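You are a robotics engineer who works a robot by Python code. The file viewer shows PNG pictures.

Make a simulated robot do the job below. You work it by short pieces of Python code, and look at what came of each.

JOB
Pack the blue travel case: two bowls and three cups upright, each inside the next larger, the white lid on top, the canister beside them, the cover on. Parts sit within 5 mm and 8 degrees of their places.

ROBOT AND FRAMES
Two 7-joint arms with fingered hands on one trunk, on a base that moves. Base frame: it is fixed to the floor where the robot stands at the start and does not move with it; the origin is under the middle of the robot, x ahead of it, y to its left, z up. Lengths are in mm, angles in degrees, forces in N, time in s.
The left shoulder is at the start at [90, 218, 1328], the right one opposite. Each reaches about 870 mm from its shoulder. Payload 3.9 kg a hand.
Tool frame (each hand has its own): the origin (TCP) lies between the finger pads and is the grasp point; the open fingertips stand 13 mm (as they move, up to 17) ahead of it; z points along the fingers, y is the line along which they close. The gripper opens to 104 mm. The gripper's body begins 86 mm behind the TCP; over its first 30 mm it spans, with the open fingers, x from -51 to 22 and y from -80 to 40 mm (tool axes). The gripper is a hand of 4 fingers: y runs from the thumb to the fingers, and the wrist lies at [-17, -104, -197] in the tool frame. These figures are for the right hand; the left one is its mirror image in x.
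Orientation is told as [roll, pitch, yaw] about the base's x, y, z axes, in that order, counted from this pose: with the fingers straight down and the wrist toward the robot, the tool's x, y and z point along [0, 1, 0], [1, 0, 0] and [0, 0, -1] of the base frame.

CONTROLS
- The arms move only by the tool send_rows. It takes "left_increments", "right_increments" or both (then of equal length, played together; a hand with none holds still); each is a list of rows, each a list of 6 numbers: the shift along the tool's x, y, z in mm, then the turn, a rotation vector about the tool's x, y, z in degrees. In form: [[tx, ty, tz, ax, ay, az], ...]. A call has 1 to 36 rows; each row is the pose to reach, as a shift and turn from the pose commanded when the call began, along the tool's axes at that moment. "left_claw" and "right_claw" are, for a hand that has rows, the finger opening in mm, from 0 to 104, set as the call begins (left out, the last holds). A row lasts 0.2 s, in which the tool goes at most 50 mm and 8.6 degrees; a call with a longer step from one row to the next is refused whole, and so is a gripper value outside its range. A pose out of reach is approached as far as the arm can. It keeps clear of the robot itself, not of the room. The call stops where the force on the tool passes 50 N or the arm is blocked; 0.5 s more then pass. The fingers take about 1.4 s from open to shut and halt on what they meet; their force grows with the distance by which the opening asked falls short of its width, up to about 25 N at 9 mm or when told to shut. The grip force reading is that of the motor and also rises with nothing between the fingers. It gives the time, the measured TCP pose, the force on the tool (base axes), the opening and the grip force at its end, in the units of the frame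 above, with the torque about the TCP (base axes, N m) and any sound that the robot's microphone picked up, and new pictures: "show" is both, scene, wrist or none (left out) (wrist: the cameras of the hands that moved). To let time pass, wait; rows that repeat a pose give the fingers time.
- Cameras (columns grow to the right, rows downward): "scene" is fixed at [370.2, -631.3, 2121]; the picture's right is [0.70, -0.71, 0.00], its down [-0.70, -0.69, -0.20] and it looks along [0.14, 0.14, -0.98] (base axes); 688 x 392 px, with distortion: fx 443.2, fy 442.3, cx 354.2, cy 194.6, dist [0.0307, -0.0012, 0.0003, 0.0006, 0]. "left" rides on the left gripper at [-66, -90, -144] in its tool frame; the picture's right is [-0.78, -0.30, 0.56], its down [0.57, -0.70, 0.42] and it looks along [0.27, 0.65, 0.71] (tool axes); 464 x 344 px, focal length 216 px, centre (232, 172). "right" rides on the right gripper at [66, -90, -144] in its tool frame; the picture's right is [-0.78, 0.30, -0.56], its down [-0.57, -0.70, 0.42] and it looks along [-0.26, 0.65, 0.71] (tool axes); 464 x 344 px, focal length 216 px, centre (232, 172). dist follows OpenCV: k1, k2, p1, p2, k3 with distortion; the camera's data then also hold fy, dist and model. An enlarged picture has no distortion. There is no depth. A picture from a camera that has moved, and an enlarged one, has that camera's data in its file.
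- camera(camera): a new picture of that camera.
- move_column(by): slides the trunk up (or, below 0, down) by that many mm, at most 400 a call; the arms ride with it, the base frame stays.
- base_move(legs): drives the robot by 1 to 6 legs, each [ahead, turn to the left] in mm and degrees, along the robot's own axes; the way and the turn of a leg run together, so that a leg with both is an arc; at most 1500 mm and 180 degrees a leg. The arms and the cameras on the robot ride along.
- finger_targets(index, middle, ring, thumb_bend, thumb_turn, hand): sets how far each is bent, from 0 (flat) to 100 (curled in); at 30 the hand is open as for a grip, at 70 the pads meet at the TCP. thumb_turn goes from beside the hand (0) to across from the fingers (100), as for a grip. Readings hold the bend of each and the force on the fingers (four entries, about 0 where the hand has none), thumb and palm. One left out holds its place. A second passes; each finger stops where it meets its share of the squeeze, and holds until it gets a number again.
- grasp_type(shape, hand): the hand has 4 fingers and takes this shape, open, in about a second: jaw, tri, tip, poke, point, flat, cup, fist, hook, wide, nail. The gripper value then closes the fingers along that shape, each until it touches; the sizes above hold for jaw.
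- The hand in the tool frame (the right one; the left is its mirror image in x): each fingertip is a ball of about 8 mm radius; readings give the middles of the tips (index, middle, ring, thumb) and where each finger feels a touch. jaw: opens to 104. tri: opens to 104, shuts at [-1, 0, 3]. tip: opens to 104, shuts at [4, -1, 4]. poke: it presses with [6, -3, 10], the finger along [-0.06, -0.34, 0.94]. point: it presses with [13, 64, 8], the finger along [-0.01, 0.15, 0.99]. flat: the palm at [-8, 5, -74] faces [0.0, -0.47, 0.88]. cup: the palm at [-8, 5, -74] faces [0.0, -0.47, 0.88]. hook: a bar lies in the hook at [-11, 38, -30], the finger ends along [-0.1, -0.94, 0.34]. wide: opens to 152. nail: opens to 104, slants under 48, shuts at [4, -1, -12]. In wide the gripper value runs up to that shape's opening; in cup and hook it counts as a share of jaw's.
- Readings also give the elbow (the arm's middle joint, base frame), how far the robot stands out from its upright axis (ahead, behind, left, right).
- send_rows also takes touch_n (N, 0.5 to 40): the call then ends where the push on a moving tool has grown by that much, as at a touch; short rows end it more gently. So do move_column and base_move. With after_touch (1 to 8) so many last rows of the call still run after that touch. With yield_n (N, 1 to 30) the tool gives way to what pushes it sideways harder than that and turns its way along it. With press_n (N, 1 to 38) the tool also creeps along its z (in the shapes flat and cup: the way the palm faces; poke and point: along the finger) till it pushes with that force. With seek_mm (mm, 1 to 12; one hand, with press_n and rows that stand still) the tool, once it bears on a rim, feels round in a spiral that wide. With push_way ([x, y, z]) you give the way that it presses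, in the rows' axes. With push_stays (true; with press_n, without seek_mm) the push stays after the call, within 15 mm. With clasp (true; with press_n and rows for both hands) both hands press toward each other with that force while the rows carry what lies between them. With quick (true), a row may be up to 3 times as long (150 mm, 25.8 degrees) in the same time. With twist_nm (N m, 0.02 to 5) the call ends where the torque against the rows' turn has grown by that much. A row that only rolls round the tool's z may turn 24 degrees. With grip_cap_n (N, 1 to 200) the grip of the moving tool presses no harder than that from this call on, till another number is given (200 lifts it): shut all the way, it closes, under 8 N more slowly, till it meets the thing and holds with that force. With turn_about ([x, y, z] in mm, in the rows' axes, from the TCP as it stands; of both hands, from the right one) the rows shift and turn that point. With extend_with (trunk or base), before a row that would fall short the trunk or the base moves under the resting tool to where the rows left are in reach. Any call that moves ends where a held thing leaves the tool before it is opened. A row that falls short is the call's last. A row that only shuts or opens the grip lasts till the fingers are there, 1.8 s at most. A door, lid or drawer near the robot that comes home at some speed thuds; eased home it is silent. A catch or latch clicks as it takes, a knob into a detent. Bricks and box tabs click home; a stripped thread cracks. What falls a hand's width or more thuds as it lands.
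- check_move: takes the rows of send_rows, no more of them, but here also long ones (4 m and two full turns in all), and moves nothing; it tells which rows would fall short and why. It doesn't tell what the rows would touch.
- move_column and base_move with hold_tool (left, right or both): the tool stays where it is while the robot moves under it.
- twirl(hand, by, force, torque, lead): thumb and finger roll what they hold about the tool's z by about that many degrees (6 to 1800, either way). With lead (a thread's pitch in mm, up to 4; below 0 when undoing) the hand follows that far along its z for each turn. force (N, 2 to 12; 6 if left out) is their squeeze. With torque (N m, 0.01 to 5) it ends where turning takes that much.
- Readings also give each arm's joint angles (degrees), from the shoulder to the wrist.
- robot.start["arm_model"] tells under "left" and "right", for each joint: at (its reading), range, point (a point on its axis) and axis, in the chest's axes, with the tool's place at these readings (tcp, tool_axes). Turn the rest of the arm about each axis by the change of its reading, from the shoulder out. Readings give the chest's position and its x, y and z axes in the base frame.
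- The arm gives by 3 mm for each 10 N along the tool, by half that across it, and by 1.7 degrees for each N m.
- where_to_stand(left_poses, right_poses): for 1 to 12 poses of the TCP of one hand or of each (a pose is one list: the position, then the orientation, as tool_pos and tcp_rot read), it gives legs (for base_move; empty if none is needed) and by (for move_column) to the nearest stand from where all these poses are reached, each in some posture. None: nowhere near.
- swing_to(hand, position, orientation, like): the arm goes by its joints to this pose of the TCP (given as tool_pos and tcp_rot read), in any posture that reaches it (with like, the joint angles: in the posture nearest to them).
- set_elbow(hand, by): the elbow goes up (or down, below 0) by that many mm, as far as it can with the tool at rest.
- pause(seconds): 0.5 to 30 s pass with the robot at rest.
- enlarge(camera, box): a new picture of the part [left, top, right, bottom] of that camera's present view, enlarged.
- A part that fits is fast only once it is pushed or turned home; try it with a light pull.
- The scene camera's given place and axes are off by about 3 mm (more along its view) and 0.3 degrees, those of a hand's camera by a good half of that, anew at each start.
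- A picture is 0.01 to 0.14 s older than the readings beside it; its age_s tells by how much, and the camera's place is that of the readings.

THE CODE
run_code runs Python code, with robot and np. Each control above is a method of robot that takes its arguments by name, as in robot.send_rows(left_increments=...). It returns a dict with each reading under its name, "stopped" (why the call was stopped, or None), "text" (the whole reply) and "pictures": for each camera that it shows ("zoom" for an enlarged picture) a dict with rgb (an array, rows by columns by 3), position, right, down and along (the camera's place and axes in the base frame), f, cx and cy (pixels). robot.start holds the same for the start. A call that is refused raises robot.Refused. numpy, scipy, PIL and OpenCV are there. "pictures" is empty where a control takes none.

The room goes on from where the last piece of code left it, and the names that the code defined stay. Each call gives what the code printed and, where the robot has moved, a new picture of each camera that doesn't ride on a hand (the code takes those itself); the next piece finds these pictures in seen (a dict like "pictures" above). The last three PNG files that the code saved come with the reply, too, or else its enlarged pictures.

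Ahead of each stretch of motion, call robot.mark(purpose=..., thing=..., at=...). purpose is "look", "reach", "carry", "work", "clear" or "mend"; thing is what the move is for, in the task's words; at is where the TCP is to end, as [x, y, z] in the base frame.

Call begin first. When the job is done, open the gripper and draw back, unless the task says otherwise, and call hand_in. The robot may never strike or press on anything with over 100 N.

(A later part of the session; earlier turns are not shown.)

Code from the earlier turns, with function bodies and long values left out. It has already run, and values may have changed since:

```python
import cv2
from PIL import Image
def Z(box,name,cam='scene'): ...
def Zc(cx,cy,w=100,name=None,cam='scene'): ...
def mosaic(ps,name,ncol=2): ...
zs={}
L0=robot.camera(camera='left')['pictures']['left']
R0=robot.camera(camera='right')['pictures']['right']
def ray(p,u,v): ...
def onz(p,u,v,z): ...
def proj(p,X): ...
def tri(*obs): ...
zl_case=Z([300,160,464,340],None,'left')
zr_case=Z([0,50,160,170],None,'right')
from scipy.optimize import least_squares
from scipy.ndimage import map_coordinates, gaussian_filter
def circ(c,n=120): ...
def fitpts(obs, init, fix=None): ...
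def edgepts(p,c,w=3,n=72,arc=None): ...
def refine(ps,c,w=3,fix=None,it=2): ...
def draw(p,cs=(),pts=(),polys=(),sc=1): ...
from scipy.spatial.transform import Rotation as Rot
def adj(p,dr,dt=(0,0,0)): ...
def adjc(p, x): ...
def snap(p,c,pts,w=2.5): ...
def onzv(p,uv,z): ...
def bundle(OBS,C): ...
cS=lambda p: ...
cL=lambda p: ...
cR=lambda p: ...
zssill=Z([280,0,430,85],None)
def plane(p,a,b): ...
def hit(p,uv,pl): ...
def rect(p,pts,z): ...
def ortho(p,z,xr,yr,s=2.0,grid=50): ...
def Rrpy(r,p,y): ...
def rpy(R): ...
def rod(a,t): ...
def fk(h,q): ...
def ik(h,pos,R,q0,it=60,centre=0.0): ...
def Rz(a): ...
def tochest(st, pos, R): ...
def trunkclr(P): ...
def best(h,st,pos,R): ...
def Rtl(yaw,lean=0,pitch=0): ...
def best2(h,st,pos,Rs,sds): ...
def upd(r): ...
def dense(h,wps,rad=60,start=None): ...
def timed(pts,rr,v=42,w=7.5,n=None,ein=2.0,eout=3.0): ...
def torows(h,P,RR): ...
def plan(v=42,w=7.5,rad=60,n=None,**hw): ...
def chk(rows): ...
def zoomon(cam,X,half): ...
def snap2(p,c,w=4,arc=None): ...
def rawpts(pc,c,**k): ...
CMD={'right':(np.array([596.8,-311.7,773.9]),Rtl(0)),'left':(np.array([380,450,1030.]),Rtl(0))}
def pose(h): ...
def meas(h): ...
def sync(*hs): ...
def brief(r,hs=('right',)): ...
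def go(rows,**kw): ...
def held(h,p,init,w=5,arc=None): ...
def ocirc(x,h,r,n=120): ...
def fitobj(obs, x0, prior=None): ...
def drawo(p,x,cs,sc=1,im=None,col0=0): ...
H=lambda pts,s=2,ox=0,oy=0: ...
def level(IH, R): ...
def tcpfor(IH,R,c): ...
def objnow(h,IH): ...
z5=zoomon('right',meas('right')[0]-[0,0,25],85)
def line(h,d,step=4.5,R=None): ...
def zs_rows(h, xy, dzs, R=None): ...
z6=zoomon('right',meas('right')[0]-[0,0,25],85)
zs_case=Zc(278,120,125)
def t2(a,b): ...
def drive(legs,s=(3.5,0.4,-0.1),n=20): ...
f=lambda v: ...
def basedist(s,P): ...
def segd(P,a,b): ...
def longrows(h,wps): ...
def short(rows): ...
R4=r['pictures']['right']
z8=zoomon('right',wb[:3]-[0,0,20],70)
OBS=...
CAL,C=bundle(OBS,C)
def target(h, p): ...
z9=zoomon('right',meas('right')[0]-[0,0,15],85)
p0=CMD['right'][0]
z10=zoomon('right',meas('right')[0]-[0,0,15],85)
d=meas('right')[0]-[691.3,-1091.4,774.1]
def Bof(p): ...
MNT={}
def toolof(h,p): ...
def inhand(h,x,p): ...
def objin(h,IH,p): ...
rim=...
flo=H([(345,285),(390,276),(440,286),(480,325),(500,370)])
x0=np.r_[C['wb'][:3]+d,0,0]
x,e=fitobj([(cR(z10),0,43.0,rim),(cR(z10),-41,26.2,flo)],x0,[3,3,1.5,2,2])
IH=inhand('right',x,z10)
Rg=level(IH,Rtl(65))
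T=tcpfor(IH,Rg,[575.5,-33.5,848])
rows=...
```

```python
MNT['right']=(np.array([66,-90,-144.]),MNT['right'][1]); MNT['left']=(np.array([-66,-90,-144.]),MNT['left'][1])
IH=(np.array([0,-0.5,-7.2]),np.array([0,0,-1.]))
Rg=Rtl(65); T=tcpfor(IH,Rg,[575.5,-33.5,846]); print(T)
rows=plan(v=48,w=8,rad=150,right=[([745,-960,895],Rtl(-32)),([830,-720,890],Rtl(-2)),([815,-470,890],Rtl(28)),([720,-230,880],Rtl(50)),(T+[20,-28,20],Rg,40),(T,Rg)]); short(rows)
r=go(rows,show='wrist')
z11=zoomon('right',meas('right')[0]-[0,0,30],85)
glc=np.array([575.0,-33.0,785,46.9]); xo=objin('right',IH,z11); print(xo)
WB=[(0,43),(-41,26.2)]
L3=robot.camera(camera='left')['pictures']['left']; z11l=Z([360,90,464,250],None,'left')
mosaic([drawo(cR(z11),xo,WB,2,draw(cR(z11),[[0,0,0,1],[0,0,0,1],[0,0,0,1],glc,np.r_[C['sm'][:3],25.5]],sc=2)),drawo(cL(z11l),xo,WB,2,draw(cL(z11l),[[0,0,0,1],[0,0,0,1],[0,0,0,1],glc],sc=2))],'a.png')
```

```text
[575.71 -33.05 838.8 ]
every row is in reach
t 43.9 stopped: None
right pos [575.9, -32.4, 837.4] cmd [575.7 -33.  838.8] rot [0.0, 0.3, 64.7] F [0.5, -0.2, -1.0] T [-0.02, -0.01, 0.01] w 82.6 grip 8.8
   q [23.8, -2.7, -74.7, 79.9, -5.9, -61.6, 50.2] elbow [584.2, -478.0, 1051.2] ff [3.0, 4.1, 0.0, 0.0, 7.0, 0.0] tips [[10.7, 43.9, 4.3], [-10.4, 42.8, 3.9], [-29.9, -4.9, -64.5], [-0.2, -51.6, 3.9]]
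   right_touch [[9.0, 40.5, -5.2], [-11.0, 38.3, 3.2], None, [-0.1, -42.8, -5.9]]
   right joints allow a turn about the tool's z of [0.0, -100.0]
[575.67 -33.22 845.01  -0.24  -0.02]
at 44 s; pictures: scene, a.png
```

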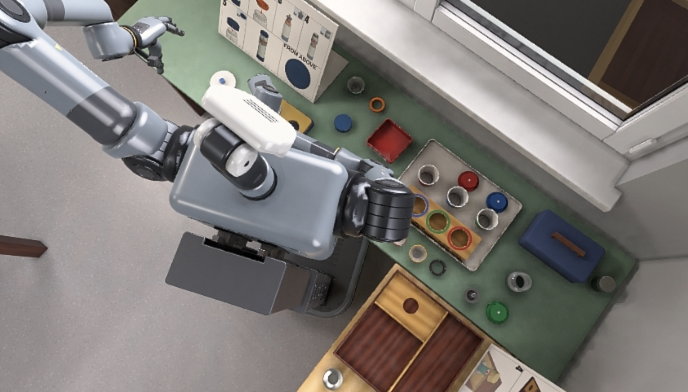

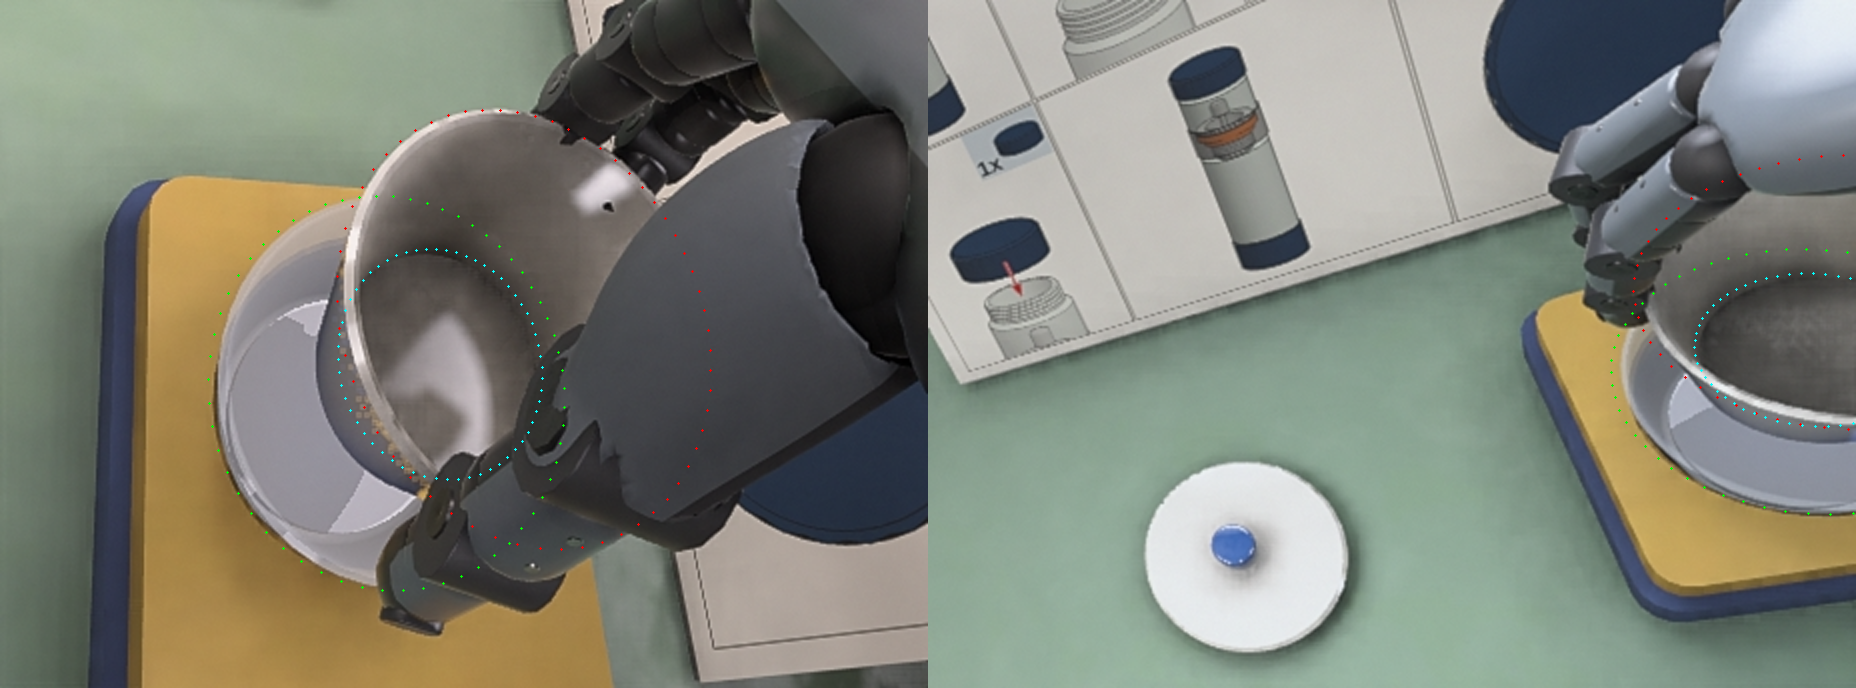

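```python
gR=H([(217,385),(224,320),(250,258),(295,215),(350,198),(228,460),(268,530),(320,571),(372,586)])
wR=H([(343,280),(352,215),(380,163),(425,125),(490,108),(540,115),(590,140),(650,192),(350,355),(378,420),(420,470)])
gL=H([(1622,375),(1630,338),(1632,420),(1670,465),(1730,497),(1800,513),(1850,514)],2,928)
wL=H([(1648,318),(1675,362),(1730,400),(1790,419),(1850,424)],2,928)
print('R glass',fitpts([(cR(z11),gR)],glc,{2:785,3:46.9}),'white',fitpts([(cR(z11),wR)],np.r_[xo[:3],43],{2:844.5,3:43.2}))
print('L glass',fitpts([(cL(z11l),gL)],glc,{2:785,3:46.9}),'white',fitpts([(cL(z11l),wL)],np.r_[xo[:3],43],{2:844.5,3:43.2}))
print('both glass',fitpts([(cR(z11),gR),(cL(z11l),gL)],glc),'white',fitpts([(cR(z11),wR),(cL(z11l),wL)],np.r_[xo[:3],43]))
print('R free',fitpts([(cR(z11),gR)],glc,{3:46.9}),fitpts([(cR(z11),wR)],np.r_[xo[:3],43],{3:43.2}))
```

```text
R glass (array([575.7, -32.5, 785. ,  46.9]), 0.58) white (array([576.9, -32.5, 844.5,  43.2]), 0.41)
L glass (array([573.9, -35.3, 785. ,  46.9]), 0.61) white (array([576.3, -35. , 844.5,  43.2]), 0.5)
both glass (array([572.6, -33.4, 788. ,  45.5]), 0.74) white (array([574.1, -33.1, 847.6,  41.6]), 0.3)
R free (array([575.1, -33.2, 788. ,  46.9]), 0.51) (array([577.6, -31.3, 842.7,  43.2]), 0.27)
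at 44 s; pictures: none, as the robot has not moved
```

```python
r=go(zs_rows('right',(-1.5,-0.2),[5,10,15,20,25,30,34,37,39,41,43,45,47]),touch_n=1.5,show='wrist')
z12=zoomon('right',meas('right')[0]-[0,0,20],85); z12l=Z([360,120,464,250],None,'left')
xo=objin('right',IH,z12); print(xo)
mosaic([drawo(cR(z12),xo,WB,1.5,draw(cR(z12),[[0,0,0,1],[0,0,0,1],[0,0,0,1],glc],sc=1.5)),draw(z12l,sc=1.5)],'a.png')
```

```text
(synced)
t 46.6 stopped: stopped in row 11 (right hand): the force on the tool changed by as much as was asked; the commanded pose now lies on the row's line, as far along as the tool got
right pos [574.6, -32.3, 799.5] cmd [574.6 -32.3 799.5] rot [0.1, 0.2, 64.7] F [0.1, 0.9, 0.1] T [0.02, -0.02, 0.0] w 81.3 grip 9.2
   q [29.5, -1.4, -82.1, 73.2, -3.6, -55.3, 60.1] elbow [604.6, -471.3, 1063.8] ff [2.8, 4.5, 0.0, 0.0, 6.2, 0.0] tips [[10.7, 43.9, 4.3], [-10.4, 42.8, 3.9], [-29.9, -4.9, -64.5], [0.2, -50.7, 3.6]]
   right_touch [[9.3, 40.0, -5.2], [-10.5, 39.3, 3.5], None, [0.4, -42.9, -6.8]]
   right joints allow a turn about the tool's z of [10.0, -60.0]
   stopped in row 11 (right hand) the force on the tool changed by as much as was asked; the commanded pose now lies on the row's line, as far along as the tool got
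[574.25 -33.21 805.4   -0.18  -0.04]
at 47 s; pictures: scene, a.png
```

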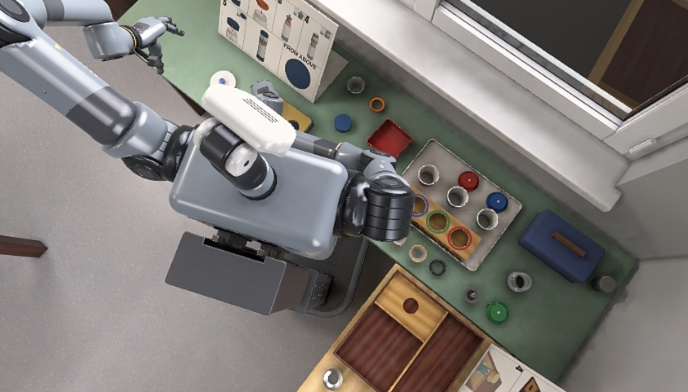

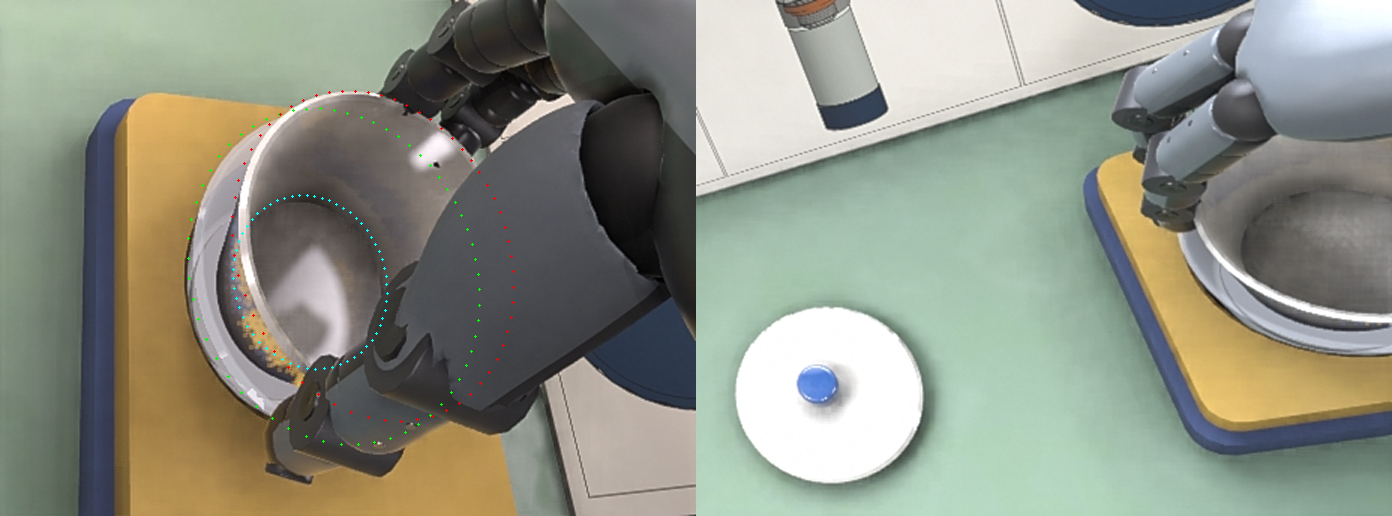

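```python
robot.mark(purpose='clear',thing='white bowl (the smaller bowl)',at=[585,-45,850])
p0=CMD['right'][0]
rows=plan(v=25,right=[(p0+[0,0,30],None,15),(p0+[10,-12,55],Rtl(60))])
rows['right_increments']=[[0]*6]*2+rows['right_increments']
r=go(rows,right_claw=98,show='wrist')
z13=zoomon('right',[575,-33,770],70); z13l=Z([360,120,464,250],None,'left')
wbc=np.array([575,-33,792,43.])
mosaic([draw(cR(z13),[wbc,glc,[575,-33,751,26.2]],sc=1.5),draw(cL(z13l),[wbc,glc,[575,-33,751,26.2]],sc=1.5)],'a.png')
```

```text
t 53.2 stopped: None
right pos [583.8, -46.1, 854.3] cmd [584.6 -44.3 854.5] rot [0.2, -0.4, 60.5] F [0.5, 0.6, 1.0] T [-0.01, 0.02, 0.0] w 94.0 grip 0.1
   q [28.3, 2.1, -78.5, 85.9, -4.2, -66.0, 59.5] elbow [614.3, -486.2, 1056.9] ff [0.1, 0.0, 0.0, 0.0, 0.1, 0.0] tips [[11.3, 54.8, 3.6], [-10.9, 57.6, 4.4], [-29.6, -7.7, -54.5], [0.0, -58.0, 2.1]]
   right joints allow a turn about the tool's z of [10.0, -120.0]
at 53 s; pictures: scene, a.png
```

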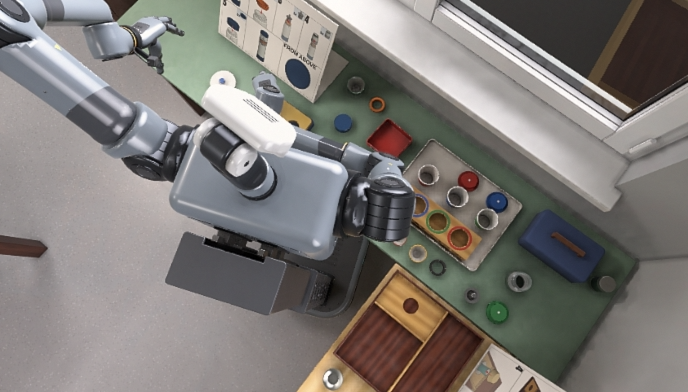

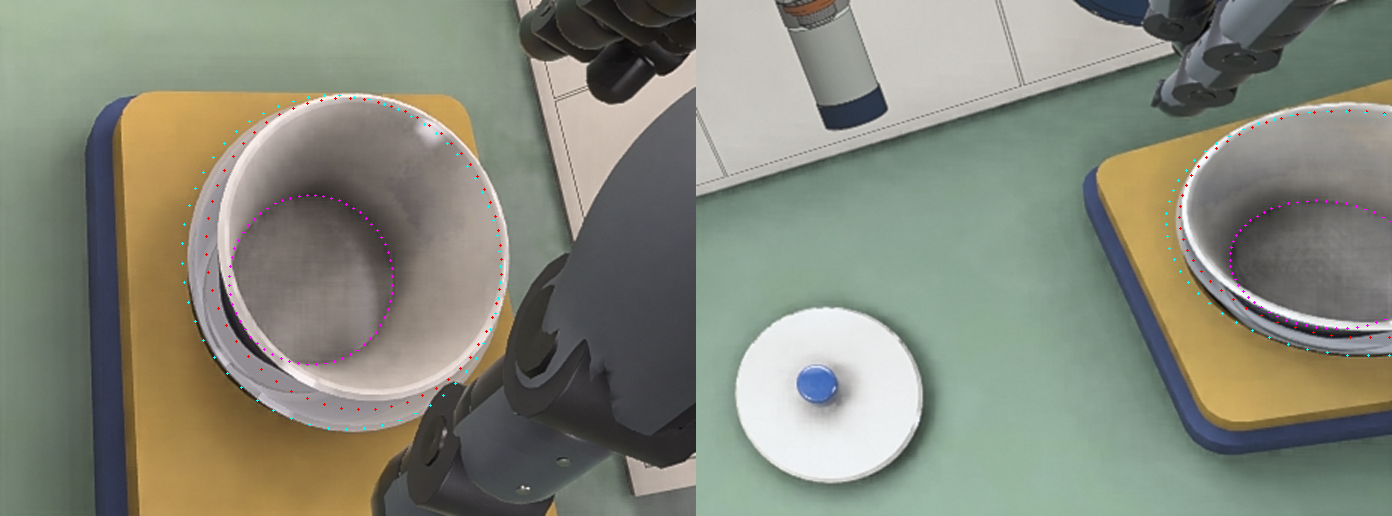

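```python
wR=H([(218,225),(226,170),(255,125),(300,100),(350,93),(410,104),(460,138),(497,195),(509,255),(498,320),(465,370),(420,395),(370,400),(315,389),(265,352),(232,295)],1.5)
gR=H([(188,250),(196,190),(220,150),(197,315),(230,372),(285,414),(345,431),(405,425)],1.5)
wL=H([(1180,210),(1195,162),(1240,125),(1300,106),(1360,102),(1195,260),(1240,300),(1310,328),(1380,334)],1.5,696)
fR=H([(235,260),(262,215),(315,197),(365,218),(392,280),(375,335),(325,365)],1.5)
c,e=fitpts([(cR(z13),wR)],wbc); print('R only free',c,e)
print('R',fitpts([(cR(z13),wR)],wbc,{3:43.1}),fitpts([(cR(z13),gR)],glc,{3:46.9}))
print('both',fitpts([(cR(z13),wR),(cL(z13l),wL)],wbc))
x,e=fitobj([(cR(z13),0,43.1,wR),(cL(z13l),0,43.1,wL)],[575,-33,792,0,0]); print(x,e)
x2,e=fitobj([(cR(z13),0,43.1,wR),(cR(z13),-42,26.2,fR)],[575,-33,792,0,0]); print(x2,e)
x3,e=fitobj([(cR(z13),0,46.9,gR)],[575,-33,786,0,0],[9,9,9,1,1]); print('glass',x3,e)
zb=Z([135,165,245,275],None,'right')
mosaic([drawo(cR(zb),x2,[(0,43.1),(-42,26.2)],2.2)],'a.png',1)
```

```text
R only free [483.9 -91.  995.5   0. ] 0.0
R (array([576.9, -31.3, 793.8,  43.1]), 0.68) (array([574.3, -34.2, 792.4,  46.9]), 0.21)
both (array([575.7, -32.1, 796.2,  42.8]), 0.69)
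[575.3 -32.1 797.8  -3.    1.1] 0.56
[575.6 -31.9 797.1  -2.9   2.3] 0.5
glass [574.4 -34.1 792.   -0.1  -0. ] 0.18
at 53 s; pictures: a.png
```

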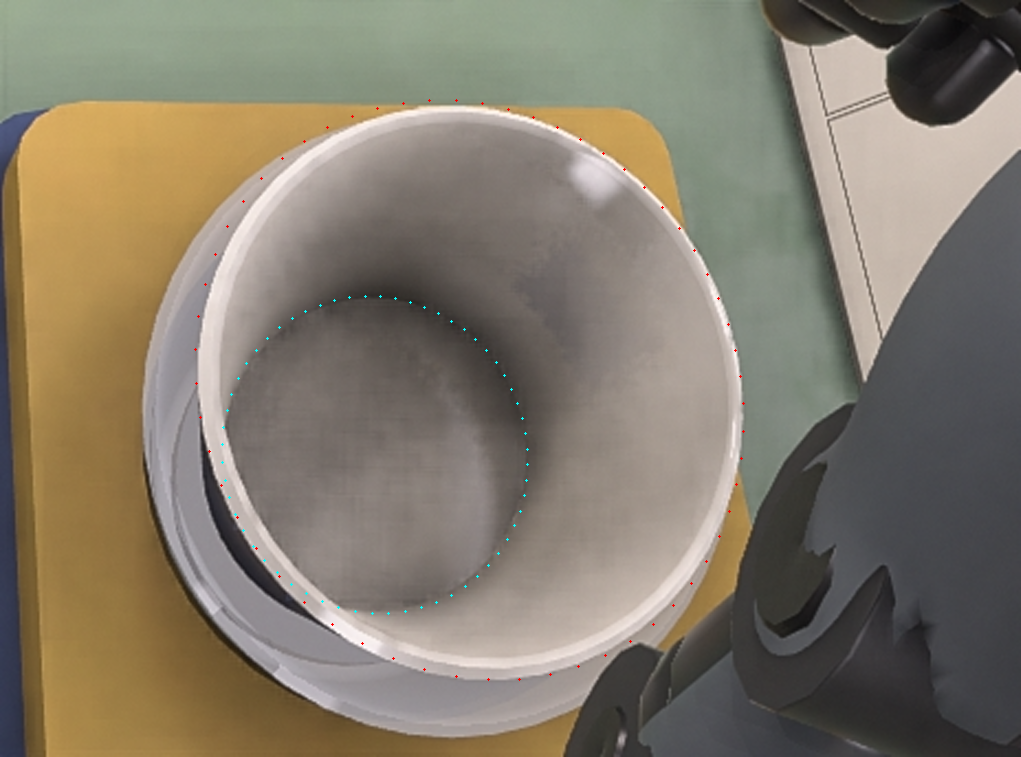

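```python
zbl=Z([395,135,464,215],None,'left')
def ridgepts(p,P3,w=8,arc=None):
    P=proj(p,P3); n=len(P); T=np.roll(P,-1,0)-np.roll(P,1,0); N=np.c_[T[:,1],-T[:,0]]; N/=np.linalg.norm(N,axis=1)[:,None]
    im=gaussian_filter(p['rgb'].astype(float).mean(2),0.6); s=np.arange(-w,w+.01,.25); pts=[]; Hh,W=im.shape
    for k in range(n):
        if arc and not ((k*360/n-arc[0])%360<=(arc[1]-arc[0])%360): continue
        q=P[k]+s[:,None]*N[k]
        if q.min()<2 or q[:,0].max()>W-3 or q[:,1].max()>Hh-3: continue
        v=map_coordinates(im,[q[:,1]-.5,q[:,0]-.5],order=1); g=np.gradient(v); j=v.argmax()
        if j<3 or j>len(s)-4: continue
        a=g[:j].argmax(); b=j+g[j:].argmin()
        if min(g[a],-g[b])>0.8: pts.append(tuple((q[a]+q[b])/2))
    return pts
x=np.array(x2,float)
for it in range(2):
    pr=ridgepts(cR(zb),ocirc(x,0,42,72),7); pl_=ridgepts(cL(zbl),ocirc(x,0,42,72),6)
    x,e=fitobj([(cR(zb),0,42,pr),(cL(zbl),0,42,pl_)],x); print(len(pr),len(pl_),x,e)
for rr in (41.5,42,42.5): print(rr,'R only',fitobj([(cR(zb),0,rr,pr)],x))
im1=drawo(cR(zb),x,[(0,42)],1.5); im2=drawo(cL(zbl),x,[(0,42)],1.5)
for im,pp in ((im1,pr),(im2,pl_)):
    for u,v in pp: cv2.circle(im,(int(u*1.5),int(v*1.5)),1,(0,0,255),-1)
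# the same measure on the bowl while it stood on the table
pr0=ridgepts(cR(z8),ocirc(np.r_[C['wb'][:3],0,0],0,42,72),5); print('on table',len(pr0),fitobj([(cR(z8),0,42,pr0)],np.r_[C['wb'][:3],0,0]))
mosaic([im1,im2],'a.png')
```

```text
72 31 [576.5 -32.1 796.1  -1.1   1.7] 0.6
72 33 [576.6 -32.2 796.   -0.6   2. ] 0.61
41.5 R only (array([576.8, -31.7, 794.8,   0.5,   0.2]), 0.3)
42 R only (array([577.9, -31. , 792.4,   0.5,   0.2]), 0.3)
42.5 R only (array([579. , -30.3, 790. ,   0.5,   0.2]), 0.3)
on table 52 (array([  691.3, -1092.2,   781.2,     0.2,     0.6]), 0.18)
at 53 s; pictures: a.png
```

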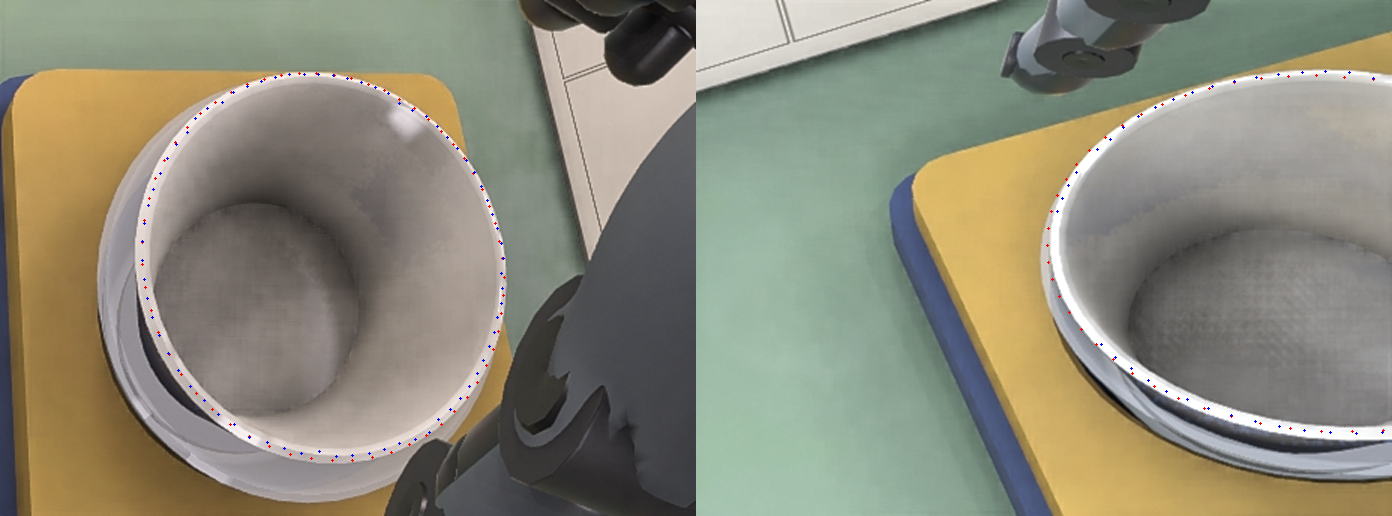

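```python
def rrect(a,b,rc,n=160):
    pts=[]
    for k,(sx,sy) in enumerate(((1,1),(-1,1),(-1,-1),(1,-1))):
        for t in np.radians(np.linspace(k*90,k*90+90,12)): pts.append((sx*(a-rc)+rc*np.cos(t),sy*(b-rc)+rc*np.sin(t)))
    pts=np.array(pts+[pts[0]]); s=np.r_[0,np.cumsum(np.linalg.norm(np.diff(pts,axis=0),axis=1))]; u=np.linspace(0,s[-1],n,endpoint=False)
    return np.c_[np.interp(u,s,pts[:,0]),np.interp(u,s,pts[:,1])]
def place2(P2,x,z): return np.c_[P2@Rz(x[2])[:2,:2].T+x[:2],np.full(len(P2),z)]
def sdrr(Q,a,b,rc):
    d=np.abs(Q)-[a-rc,b-rc]; return np.linalg.norm(np.maximum(d,0),axis=1)+np.minimum(d.max(1),0)-rc
def toloc(X,x): return (X[:,:2]-x[:2])@Rz(x[2])[:2,:2]
def yedge(p,P3,w):
    # edge of the bright yellow top face, searched across the outline
    P=proj(p,P3); T=np.roll(P,-1,0)-np.roll(P,1,0); N=np.c_[T[:,1],-T[:,0]]; N/=np.linalg.norm(N,axis=1)[:,None]
    cen=proj(p,P3.mean(0))[0]; N*=np.sign(((P-cen)*N).sum(1))[:,None]
    im=gaussian_filter(p['rgb'].astype(float),(0.6,0.6,0)); Y=(im[...,0]+im[...,1])/2-im[...,2]*0.8; s=np.arange(-w,w+.01,.25); pts=[]; Hh,W=Y.shape
    for k in range(len(P)):
        q=P[k]+s[:,None]*N[k]
        if q.min()<2 or q[:,0].max()>W-3 or q[:,1].max()>Hh-3: continue
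        v=map_coordinates(Y,[q[:,1]-.5,q[:,0]-.5],order=1)
        r_,g_,b_=im[int(q[0,1]),int(q[0,0])]
        if not(r_>1.6*b_ and g_>1.3*b_ and r_>g_): continue
        j=np.argmax(v<v[:4].mean()*0.88)
        if j>3: pts.append(tuple(q[j]))
    return pts
def fitfoam(p,x0,dims=None,w=(6,3),z=763.5):
    x=np.array(list(x0)+list(dims or (58.5,98.2)),float)
    for ww in w:
        pts=yedge(p,place2(rrect(x[3],x[4],9),x,z),ww); X=onzv(p,pts,z)
        k=3 if dims else 5
        f=lambda v: sdrr(toloc(X,np.r_[v,x[k:]]),*np.r_[v,x[k:]][3:5],9)
        s=least_squares(f,x[:k],loss='cauchy',f_scale=.4); x[:k]=s.x
    return x.round(2),len(pts),round(float(np.median(np.abs(s.fun))),2)
for nm,p in (('S',cS(zs['case'])),('S2',cS(zs_case)),('R',cR(zr_case)),('L',cL(zl_case)),('z5',cR(z5)),('z6',cR(z6))):
    x,n,e=fitfoam(p,[581.5,-74.5,7.8],w=(9,4)); print(nm,x,n,e)
for nm,p in (('S',cS(zs['case'])),('R',cR(zr_case)),('L',cL(zl_case))):
    x,n,e=fitfoam(p,[581.5,-74.5,7.8],w=(9,4))
    for k in ('big','sm'):
        pts=[o[3] for o in OBS if o[0]==k and o[1]==nm][0]; c,_=fitpts([(p,pts)],C[k],{2:763.5}); print(nm,k,toloc(c[None],x).round(1),c[3])
```

```text
S [581.67 -74.71   7.41  57.71  97.7 ] 160 0.05
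S2 [581.67 -74.7    7.41  57.72  97.67] 153 0.01
R [581.53 -75.83   7.63  57.3   97.23] 160 0.04
L [581.5  -75.2    7.41  57.67  97.69] 132 0.05
z5 [584.02 -74.38   7.44  57.4   97.21] 75 0.04
z6 [583.96 -73.56   7.68  57.87  98.06] 75 0.05
S big [[-0.1 39.5]] 42.0
S sm [[ -0.1 -58.1]] 23.7
R big [[ 0.2 40.6]] 42.7
R sm [[  0.3 -56.8]] 24.4
L big [[ 0.1 40.3]] 41.9
L sm [[ -0.  -57.6]] 23.6
at 53 s; pictures: none, as the robot has not moved
```

```python
FD=(57.7,97.7)
def holes(x): return place2(np.array([[0,40.0],[0,-57.6]]),x,763.5)
def foamhere(cam='right',x0=(582,-74.5,7.45)):
    f=cR if cam=='right' else cL
    p=robot.camera(camera=cam)['pictures'][cam]; q=proj(f(p),place2(rrect(*FD,9),np.array(x0),763.5)); Hh,W=p['rgb'].shape[:2]
    lo=np.clip(q.min(0)-8,0,[W,Hh]); hi=np.clip(q.max(0)+8,0,[W,Hh])
    z=f(Z([int(lo[0]),int(lo[1]),int(hi[0]),int(hi[1])],None,cam))
    return z,fitfoam(z,list(x0),FD,w=(8,3))
zf,(xf,n,e)=foamhere(); print(xf,n,e,holes(xf))
xf2,n,e=fitfoam(cR(z13),[582,-74.5,7.45],FD,w=(9,3)); print(xf2,n,e,holes(xf2))
Image.fromarray(draw(zf,polys=[place2(rrect(*FD,9),xf,763.5)],sc=2)).save('a.png')
```

```text
[583.01 -73.41   7.54  57.7   97.7 ] 78 0.09 [[ 577.76  -33.76  763.5 ]
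 [ 590.57 -130.51  763.5 ]]
[582.91 -73.4    7.44  57.7   97.7 ] 58 0.06 [[ 577.73  -33.74  763.5 ]
 [ 590.37 -130.52  763.5 ]]
at 53 s; pictures: a.png
```

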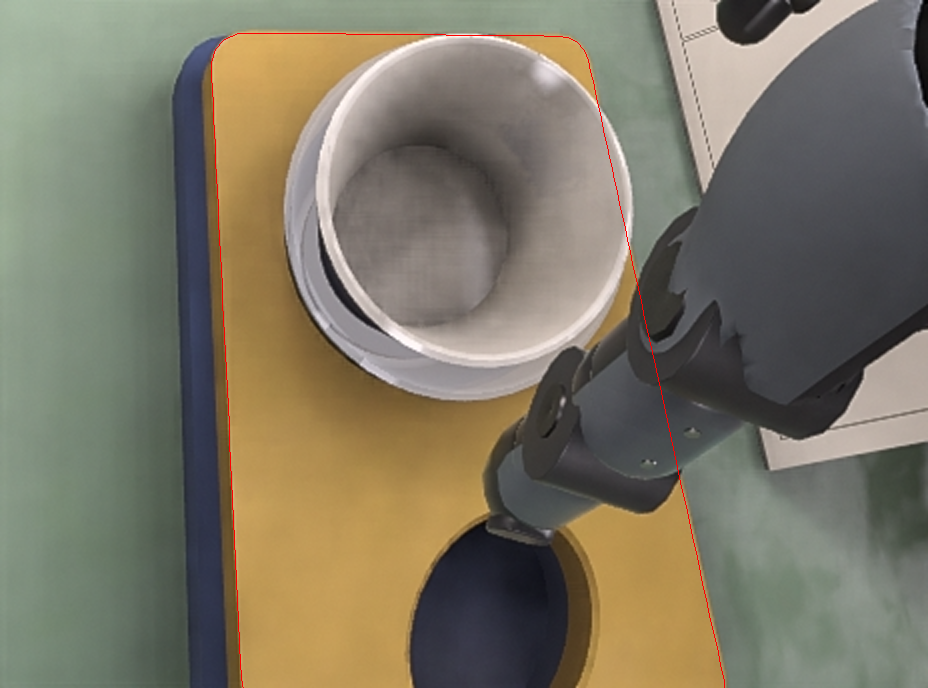

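```python
robot.mark(purpose='reach',thing='green cup (the largest cup)',at=[838,-177,761])
rows=plan(rad=90,right=[([690,-205,855],Rtl(42)),([815,-195,835],Rtl(25),30),([838,-177.5,805],Rtl(22))]); short(rows)
r=go(rows,right_claw=80,show='wrist'); R5=r['pictures']['right']
z14=zoomon('right',C['gc'][:3]-[0,0,12],50)
mosaic([draw(cR(R5),[C['gc']],sc=1.5),draw(cR(z14),[C['gc'],np.r_[C['gc'][:2],735,15.4]],sc=1.5)],'a.png')
```

```text
every row is in reach
t 55.6 stopped: None
right pos [838.5, -177.4, 806.1] cmd [ 838.  -177.5  805. ] rot [0.1, 0.1, 22.0] F [-0.1, -1.3, 0.5] T [-0.02, -0.05, 0.01] w 80.4 grip 0.0
   q [25.3, 18.1, -60.3, 80.3, -5.1, -64.3, 75.5] elbow [654.7, -560.9, 1065.2] ff [0.0, 0.0, 0.0, 0.0, 0.1, 0.1] tips [[10.9, 47.1, 4.3], [-10.8, 47.9, 4.1], [-29.6, -7.7, -54.5], [-0.2, -48.5, 2.7]]
   right joints allow a turn about the tool's z of [60.0, -70.0]
at 56 s; pictures: scene, a.png
```

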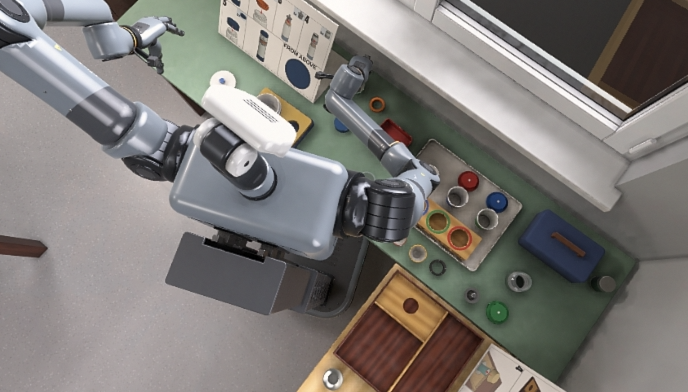

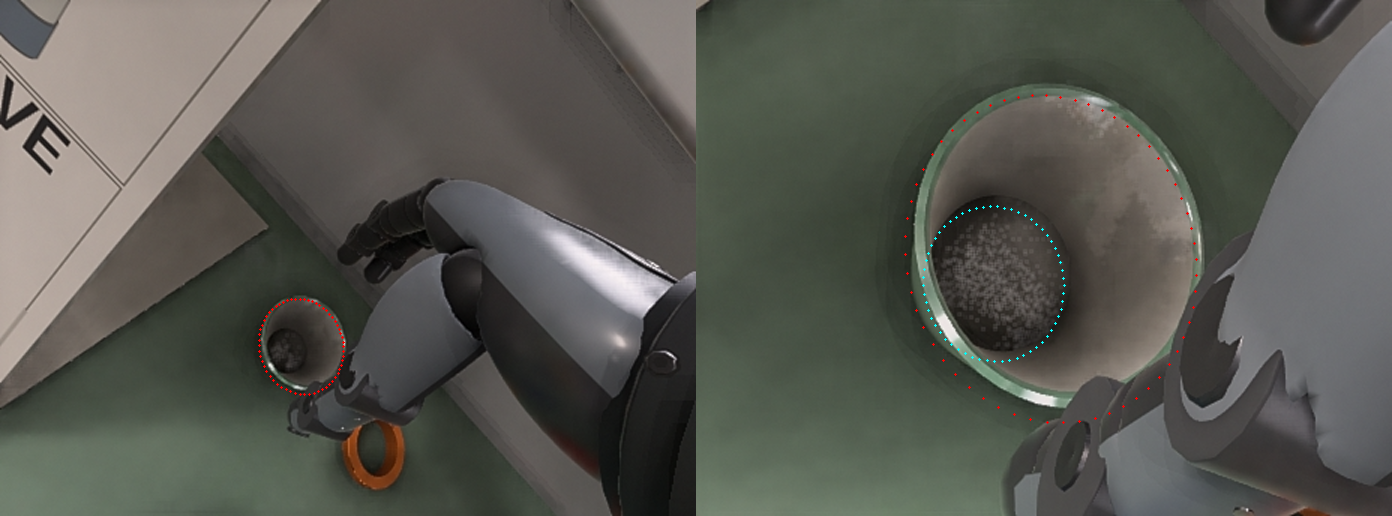

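```python
gp=H([(914,235),(922,172),(950,122),(990,94),(1040,84),(1095,93),(1145,125),(1185,180),(1204,245),(922,300),(955,357),(1005,395),(1055,408)],1.5,696)
print(fitpts([(cR(z14),gp)],C['gc'],{2:763.5}), fitpts([(cR(z14),gp)],C['gc'],{3:29.9}))
og=[({'S':cS,'R':cR,'L':cL}[o[1]](o[2]),o[3][::6]) for o in OBS if o[0]=='gc']
print(fitpts([(cR(z14),gp)]+og,C['gc']))
print('floor',fitpts([(cR(z14),H([(937,228),(990,196),(1040,214),(1069,270),(1055,328),(1000,352)],1.5,696))],[839,-177,735,15.4],{0:840.7,1:-177}))
print('card rear foot',onz(cR(R5),269/1.5,229/1.5,730),onz(cS(zssill),316,282,730))
```

```text
(array([ 841.3, -176.9,  763.5,   30.3]), 0.28) (array([ 839.8, -176.5,  766.1,   29.9]), 0.27)
(array([ 839.5, -177.7,  763.2,   29.9]), 0.98)
floor (array([ 840.7, -177. ,  734.5,   15.9]), 0.25)
card rear foot [895.87 -92.32 730.  ] [893.68 -90.41 730.  ]
at 56 s; pictures: none, as the robot has not moved
```

```python
r=go(plan(v=22,right=[([840.3,-177,762],Rtl(22))]))
r=go({'right_increments':[[0]*6]*4},right_claw=0,grip_cap_n=8,show='wrist')
z15=zoomon('right',meas('right')[0]-[0,0,12],60)
gc=np.array([840.7,-176.9,764,30.])
mosaic([draw(cR(z15),[gc,np.r_[gc[:2],734.5,15.9]],sc=2)],'a.png',1)
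```

```text
t 56.9 stopped: None
right pos [841.5, -177.1, 761.2] cmd [ 840.3 -177.   762. ] rot [0.1, 0.1, 22.1] F [-0.3, -0.5, -0.1] T [0.0, -0.06, 0.02] w 80.4 grip 0.1
   q [25.4, 15.0, -61.8, 70.1, -7.7, -57.1, 78.5] elbow [649.6, -547.7, 1060.2] ff [0.1, 0.0, 0.0, 0.0, 0.0, 0.0] tips [[10.9, 47.1, 4.3], [-10.8, 47.9, 4.1], [-29.6, -7.7, -54.5], [-0.2, -48.5, 2.7]]
   right joints allow a turn about the tool's z of [50.0, -60.0]
t 59.2 stopped: None
right pos [841.6, -177.1, 761.4] cmd [ 840.3 -177.   762. ] rot [0.1, 0.1, 22.1] F [-0.2, 0.2, 0.0] T [0.0, 0.01, 0.0] w 47.8 grip 8.0
   q [25.4, 15.0, -61.8, 70.1, -7.8, -57.1, 78.5] elbow [649.6, -547.7, 1060.2] ff [4.3, 3.6, 0.1, 0.0, 7.8, 0.0] tips [[10.5, 30.8, 3.9], [-11.3, 29.9, 4.6], [-30.0, -6.9, -61.1], [-0.3, -34.4, 3.3]]
   right_mean force [0.1, -0.23, -0.03]
   right_touch [[9.8, 26.1, 2.1], [-8.6, 25.1, 1.7], None, [0.3, -29.8, -1.0]]
   right joints allow a turn about the tool's z of [50.0, -60.0]
at 59 s; pictures: scene, a.png
```

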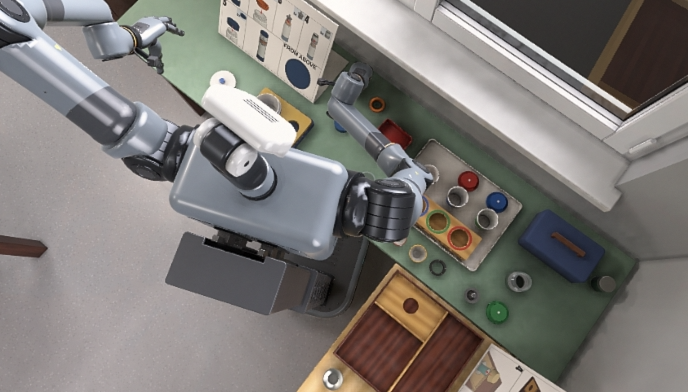

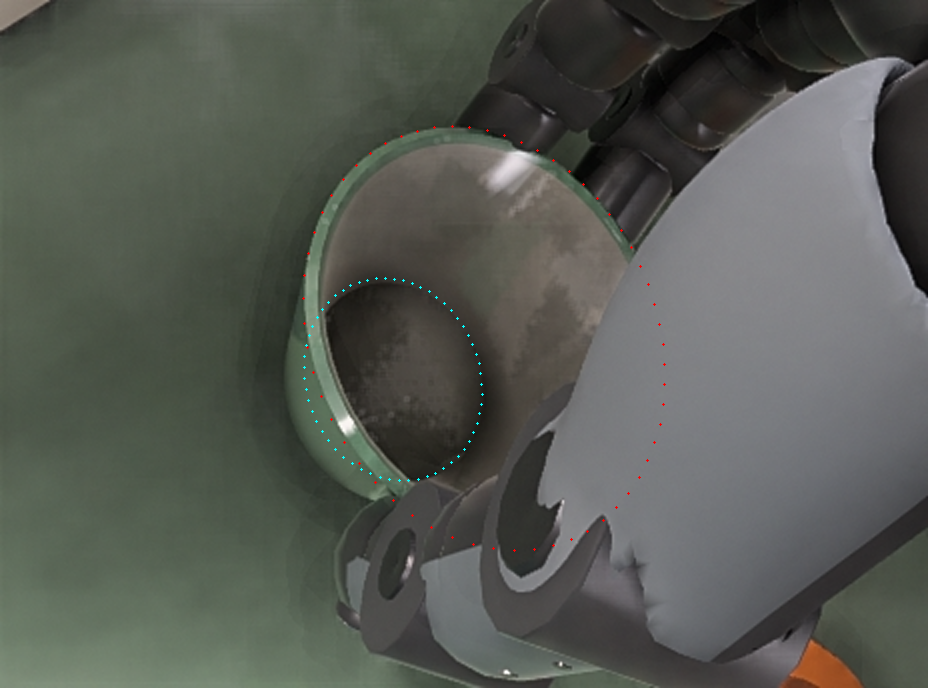

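```python
robot.mark(purpose='carry',thing='green cup (the largest cup) into the white bowl',at=[578,-32,802])
IH=inhand('right',np.r_[gc[:3],0,0],z15); IH=(IH[0],np.array([0,0,-1.])); print(IH)
p0=CMD['right'][0]; Rg=Rtl(65); T=tcpfor(IH,Rg,[577.5,-32.3,836]); print(T)
rows=plan(v=38,rad=80,right=[(p0+[0,0,50],None,30),([790,-205,850],Rtl(28),50),([680,-195,860],Rtl(45)),(T+[8,-18,22],Rg,25),(T,Rg)]); short(rows)
r=go(rows,show='wrist')
z16=zoomon('right',meas('right')[0]-[0,0,30],75)
xo=objin('right',IH,z16); print(xo)
GC=[(0,30),(-29.5,15.9)]
def whiterim(p,x0=(577.9,-31,792.4,0,0),arc=None):
    x=np.array(x0,float)
    for w in (7,5):
        pr=ridgepts(p,ocirc(x,0,42,72),w,arc); c,e=fitpts([(p,pr)],np.r_[x[:3],42],{2:792.4,3:42}); x[:2]=c[:2]
    return c,e,len(pr)
zf,(xf,n,e)=foamhere(); print('foam',xf,n,e,holes(xf))
mosaic([drawo(cR(z16),xo,GC,2,draw(cR(z16),[[0,0,0,1],[0,0,0,1],[0,0,0,1],[577.9,-31,792.4,42]],sc=2))],'a.png',1)
```

```text
(array([ 0.06, -0.54, -2.51]), array([ 0.,  0., -1.]))
[577.78 -31.84 833.49]
every row is in reach
t 62.5 stopped: None
right pos [577.4, -33.2, 833.7] cmd [577.8 -31.8 833.5] rot [-0.1, -0.2, 65.2] F [0.3, 0.1, -0.6] T [-0.01, 0.01, 0.0] w 47.5 grip 7.4
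   q [30.0, 0.2, -80.0, 80.1, -2.1, -60.2, 57.0] elbow [610.4, -479.3, 1063.0] ff [4.3, 3.8, 0.0, 0.0, 7.8, 0.1] tips [[10.5, 30.8, 3.9], [-11.3, 29.9, 4.6], [-29.7, -3.2, -64.4], [-0.3, -34.4, 3.3]]
   right_touch [[9.3, 26.9, 2.2], [-8.5, 24.2, 2.3], None, [0.8, -29.2, -1.0]]
   right joints allow a turn about the tool's z of [10.0, -100.0]
[577.02 -33.1  835.07   0.19  -0.34]
foam [583.32 -72.86   7.58  57.7   97.7 ] 65 0.06 [[ 578.04  -33.21  763.5 ]
 [ 590.92 -129.96  763.5 ]]
at 63 s; pictures: scene, a.png
```

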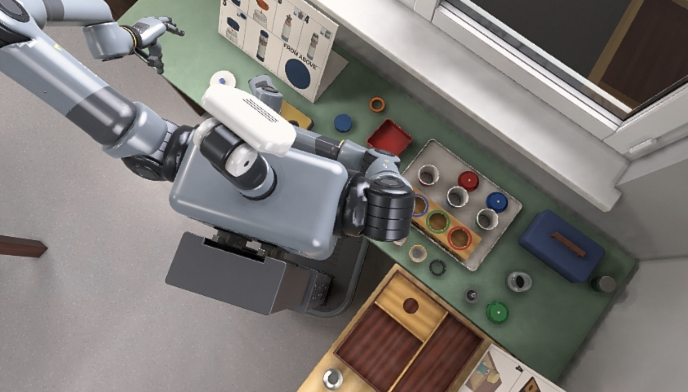

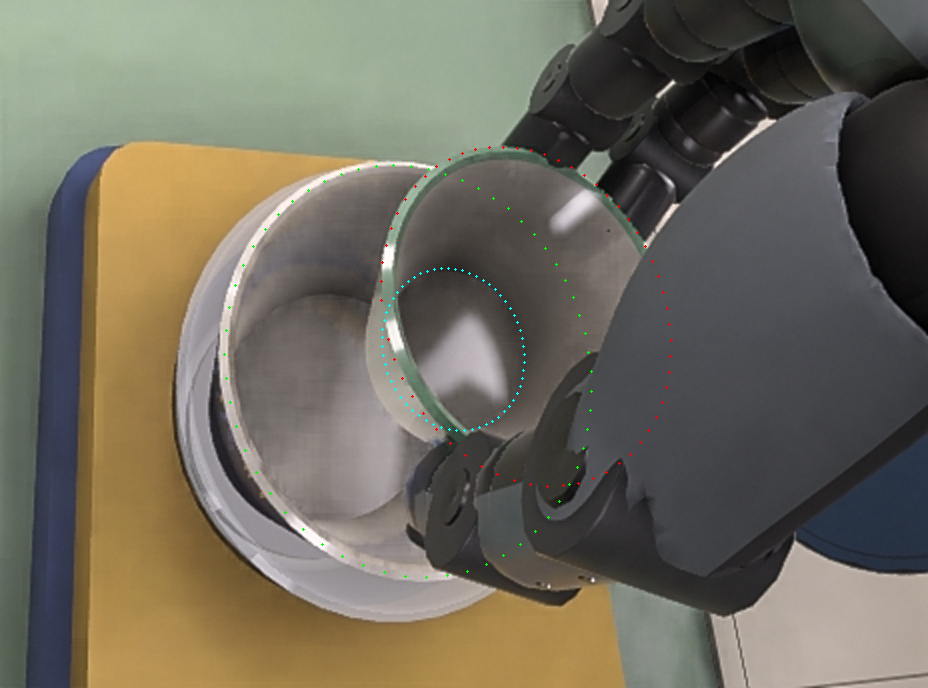

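```python
r=go(zs_rows('right',(0.6,0.3),[5,10,15,20,24,27,29,31,33,35,37,39]),touch_n=1.5,show='wrist')
z17=zoomon('right',meas('right')[0]-[0,0,20],70); z17l=Z([395,135,464,215],None,'left')
xo=objin('right',IH,z17); print(xo)
zf,(xf,n,e)=foamhere(); print('foam',xf,n,e,holes(xf))
mosaic([drawo(cR(z17),xo,GC,1.5,draw(cR(z17),[[0,0,0,1],[0,0,0,1],[0,0,0,1],[577.9,-31,792.4,42]],sc=1.5)),draw(z17l,sc=1.5)],'a.png')
```

```text
(synced)
t 64.6 stopped: stopped in row 8 (right hand): the force on the tool changed by as much as was asked; the commanded pose now lies on the row's line, as far along as the tool got
right pos [578.1, -32.1, 808.2] cmd [578.1 -32.1 808.2] rot [0.0, -0.2, 65.1] F [-0.1, 0.3, 0.4] T [0.04, 0.03, 0.01] w 47.2 grip 8.5
   q [29.0, -0.9, -80.9, 74.7, -3.6, -55.9, 58.3] elbow [606.0, -472.9, 1060.4] ff [4.2, 3.4, 0.1, 0.0, 7.8, 0.0] tips [[10.5, 30.8, 3.9], [-10.8, 28.9, 3.6], [-29.7, -3.2, -64.4], [-0.3, -35.8, 3.1]]
   right_touch [[8.7, 25.6, 1.0], [-9.0, 24.4, 1.4], None, [0.2, -31.4, -0.2]]
   right joints allow a turn about the tool's z of [10.0, -100.0]
   stopped in row 8 (right hand) the force on the tool changed by as much as was asked; the commanded pose now lies on the row's line, as far along as the tool got
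[577.55 -34.3  808.87   0.19  -0.16]
foam [582.88 -73.64   7.63  57.7   97.7 ] 64 0.08 [[ 577.57  -33.99  763.5 ]
 [ 590.53 -130.73  763.5 ]]
at 65 s; pictures: scene, a.png
```

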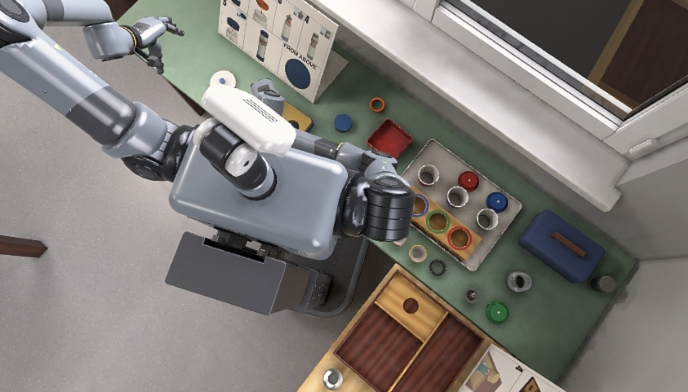

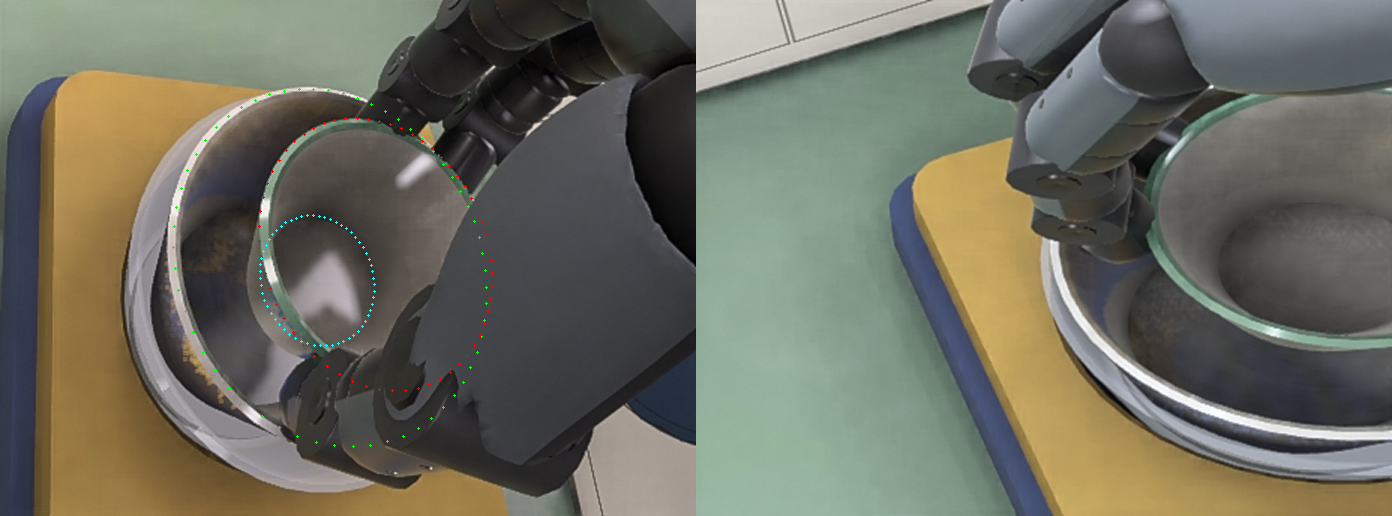

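```python
robot.mark(purpose='clear',thing='green cup (the largest cup)',at=[585,-45,855])
p0=CMD['right'][0]
rows=plan(v=25,right=[(p0+[0,0,25],None,15),(p0+[8,-12,48],Rtl(62))])
rows['right_increments']=[[0]*6]*2+rows['right_increments']
r=go(rows,right_claw=72,show='wrist')
z18=zoomon('right',[577,-33,775],58); z18l=Z([395,135,464,215],None,'left')
zf,(xf,n,e)=foamhere(); print('foam',xf,n,e,holes(xf))
g2=np.array([577.8,-33,783,30.])
mosaic([draw(cR(z18),[g2,[577.9,-31,792.4,42]],sc=1.5),draw(cL(z18l),[g2,[577.9,-31,792.4,42]],sc=1.5)],'a.png')
```

```text
t 67.3 stopped: None
right pos [585.5, -45.6, 855.4] cmd [586.1 -44.1 856.2] rot [0.0, 0.3, 62.2] F [0.1, -0.8, -0.5] T [0.01, -0.01, 0.01] w 71.9 grip 0.0
   q [28.4, 2.2, -77.6, 85.9, -2.8, -65.4, 56.5] elbow [616.0, -487.9, 1057.0] ff [0.0, 0.1, 0.0, 0.0, 0.0, 0.0] tips [[11.0, 43.9, 4.1], [-11.6, 43.3, 4.2], [-30.7, -7.1, -53.7], [-0.5, -44.8, 3.0]]
   right joints allow a turn about the tool's z of [20.0, -120.0]
foam [584.02 -72.97   7.69  57.7   97.7 ] 76 0.16 [[ 578.67  -33.33  763.5 ]
 [ 591.73 -130.05  763.5 ]]
at 67 s; pictures: scene, a.png
```

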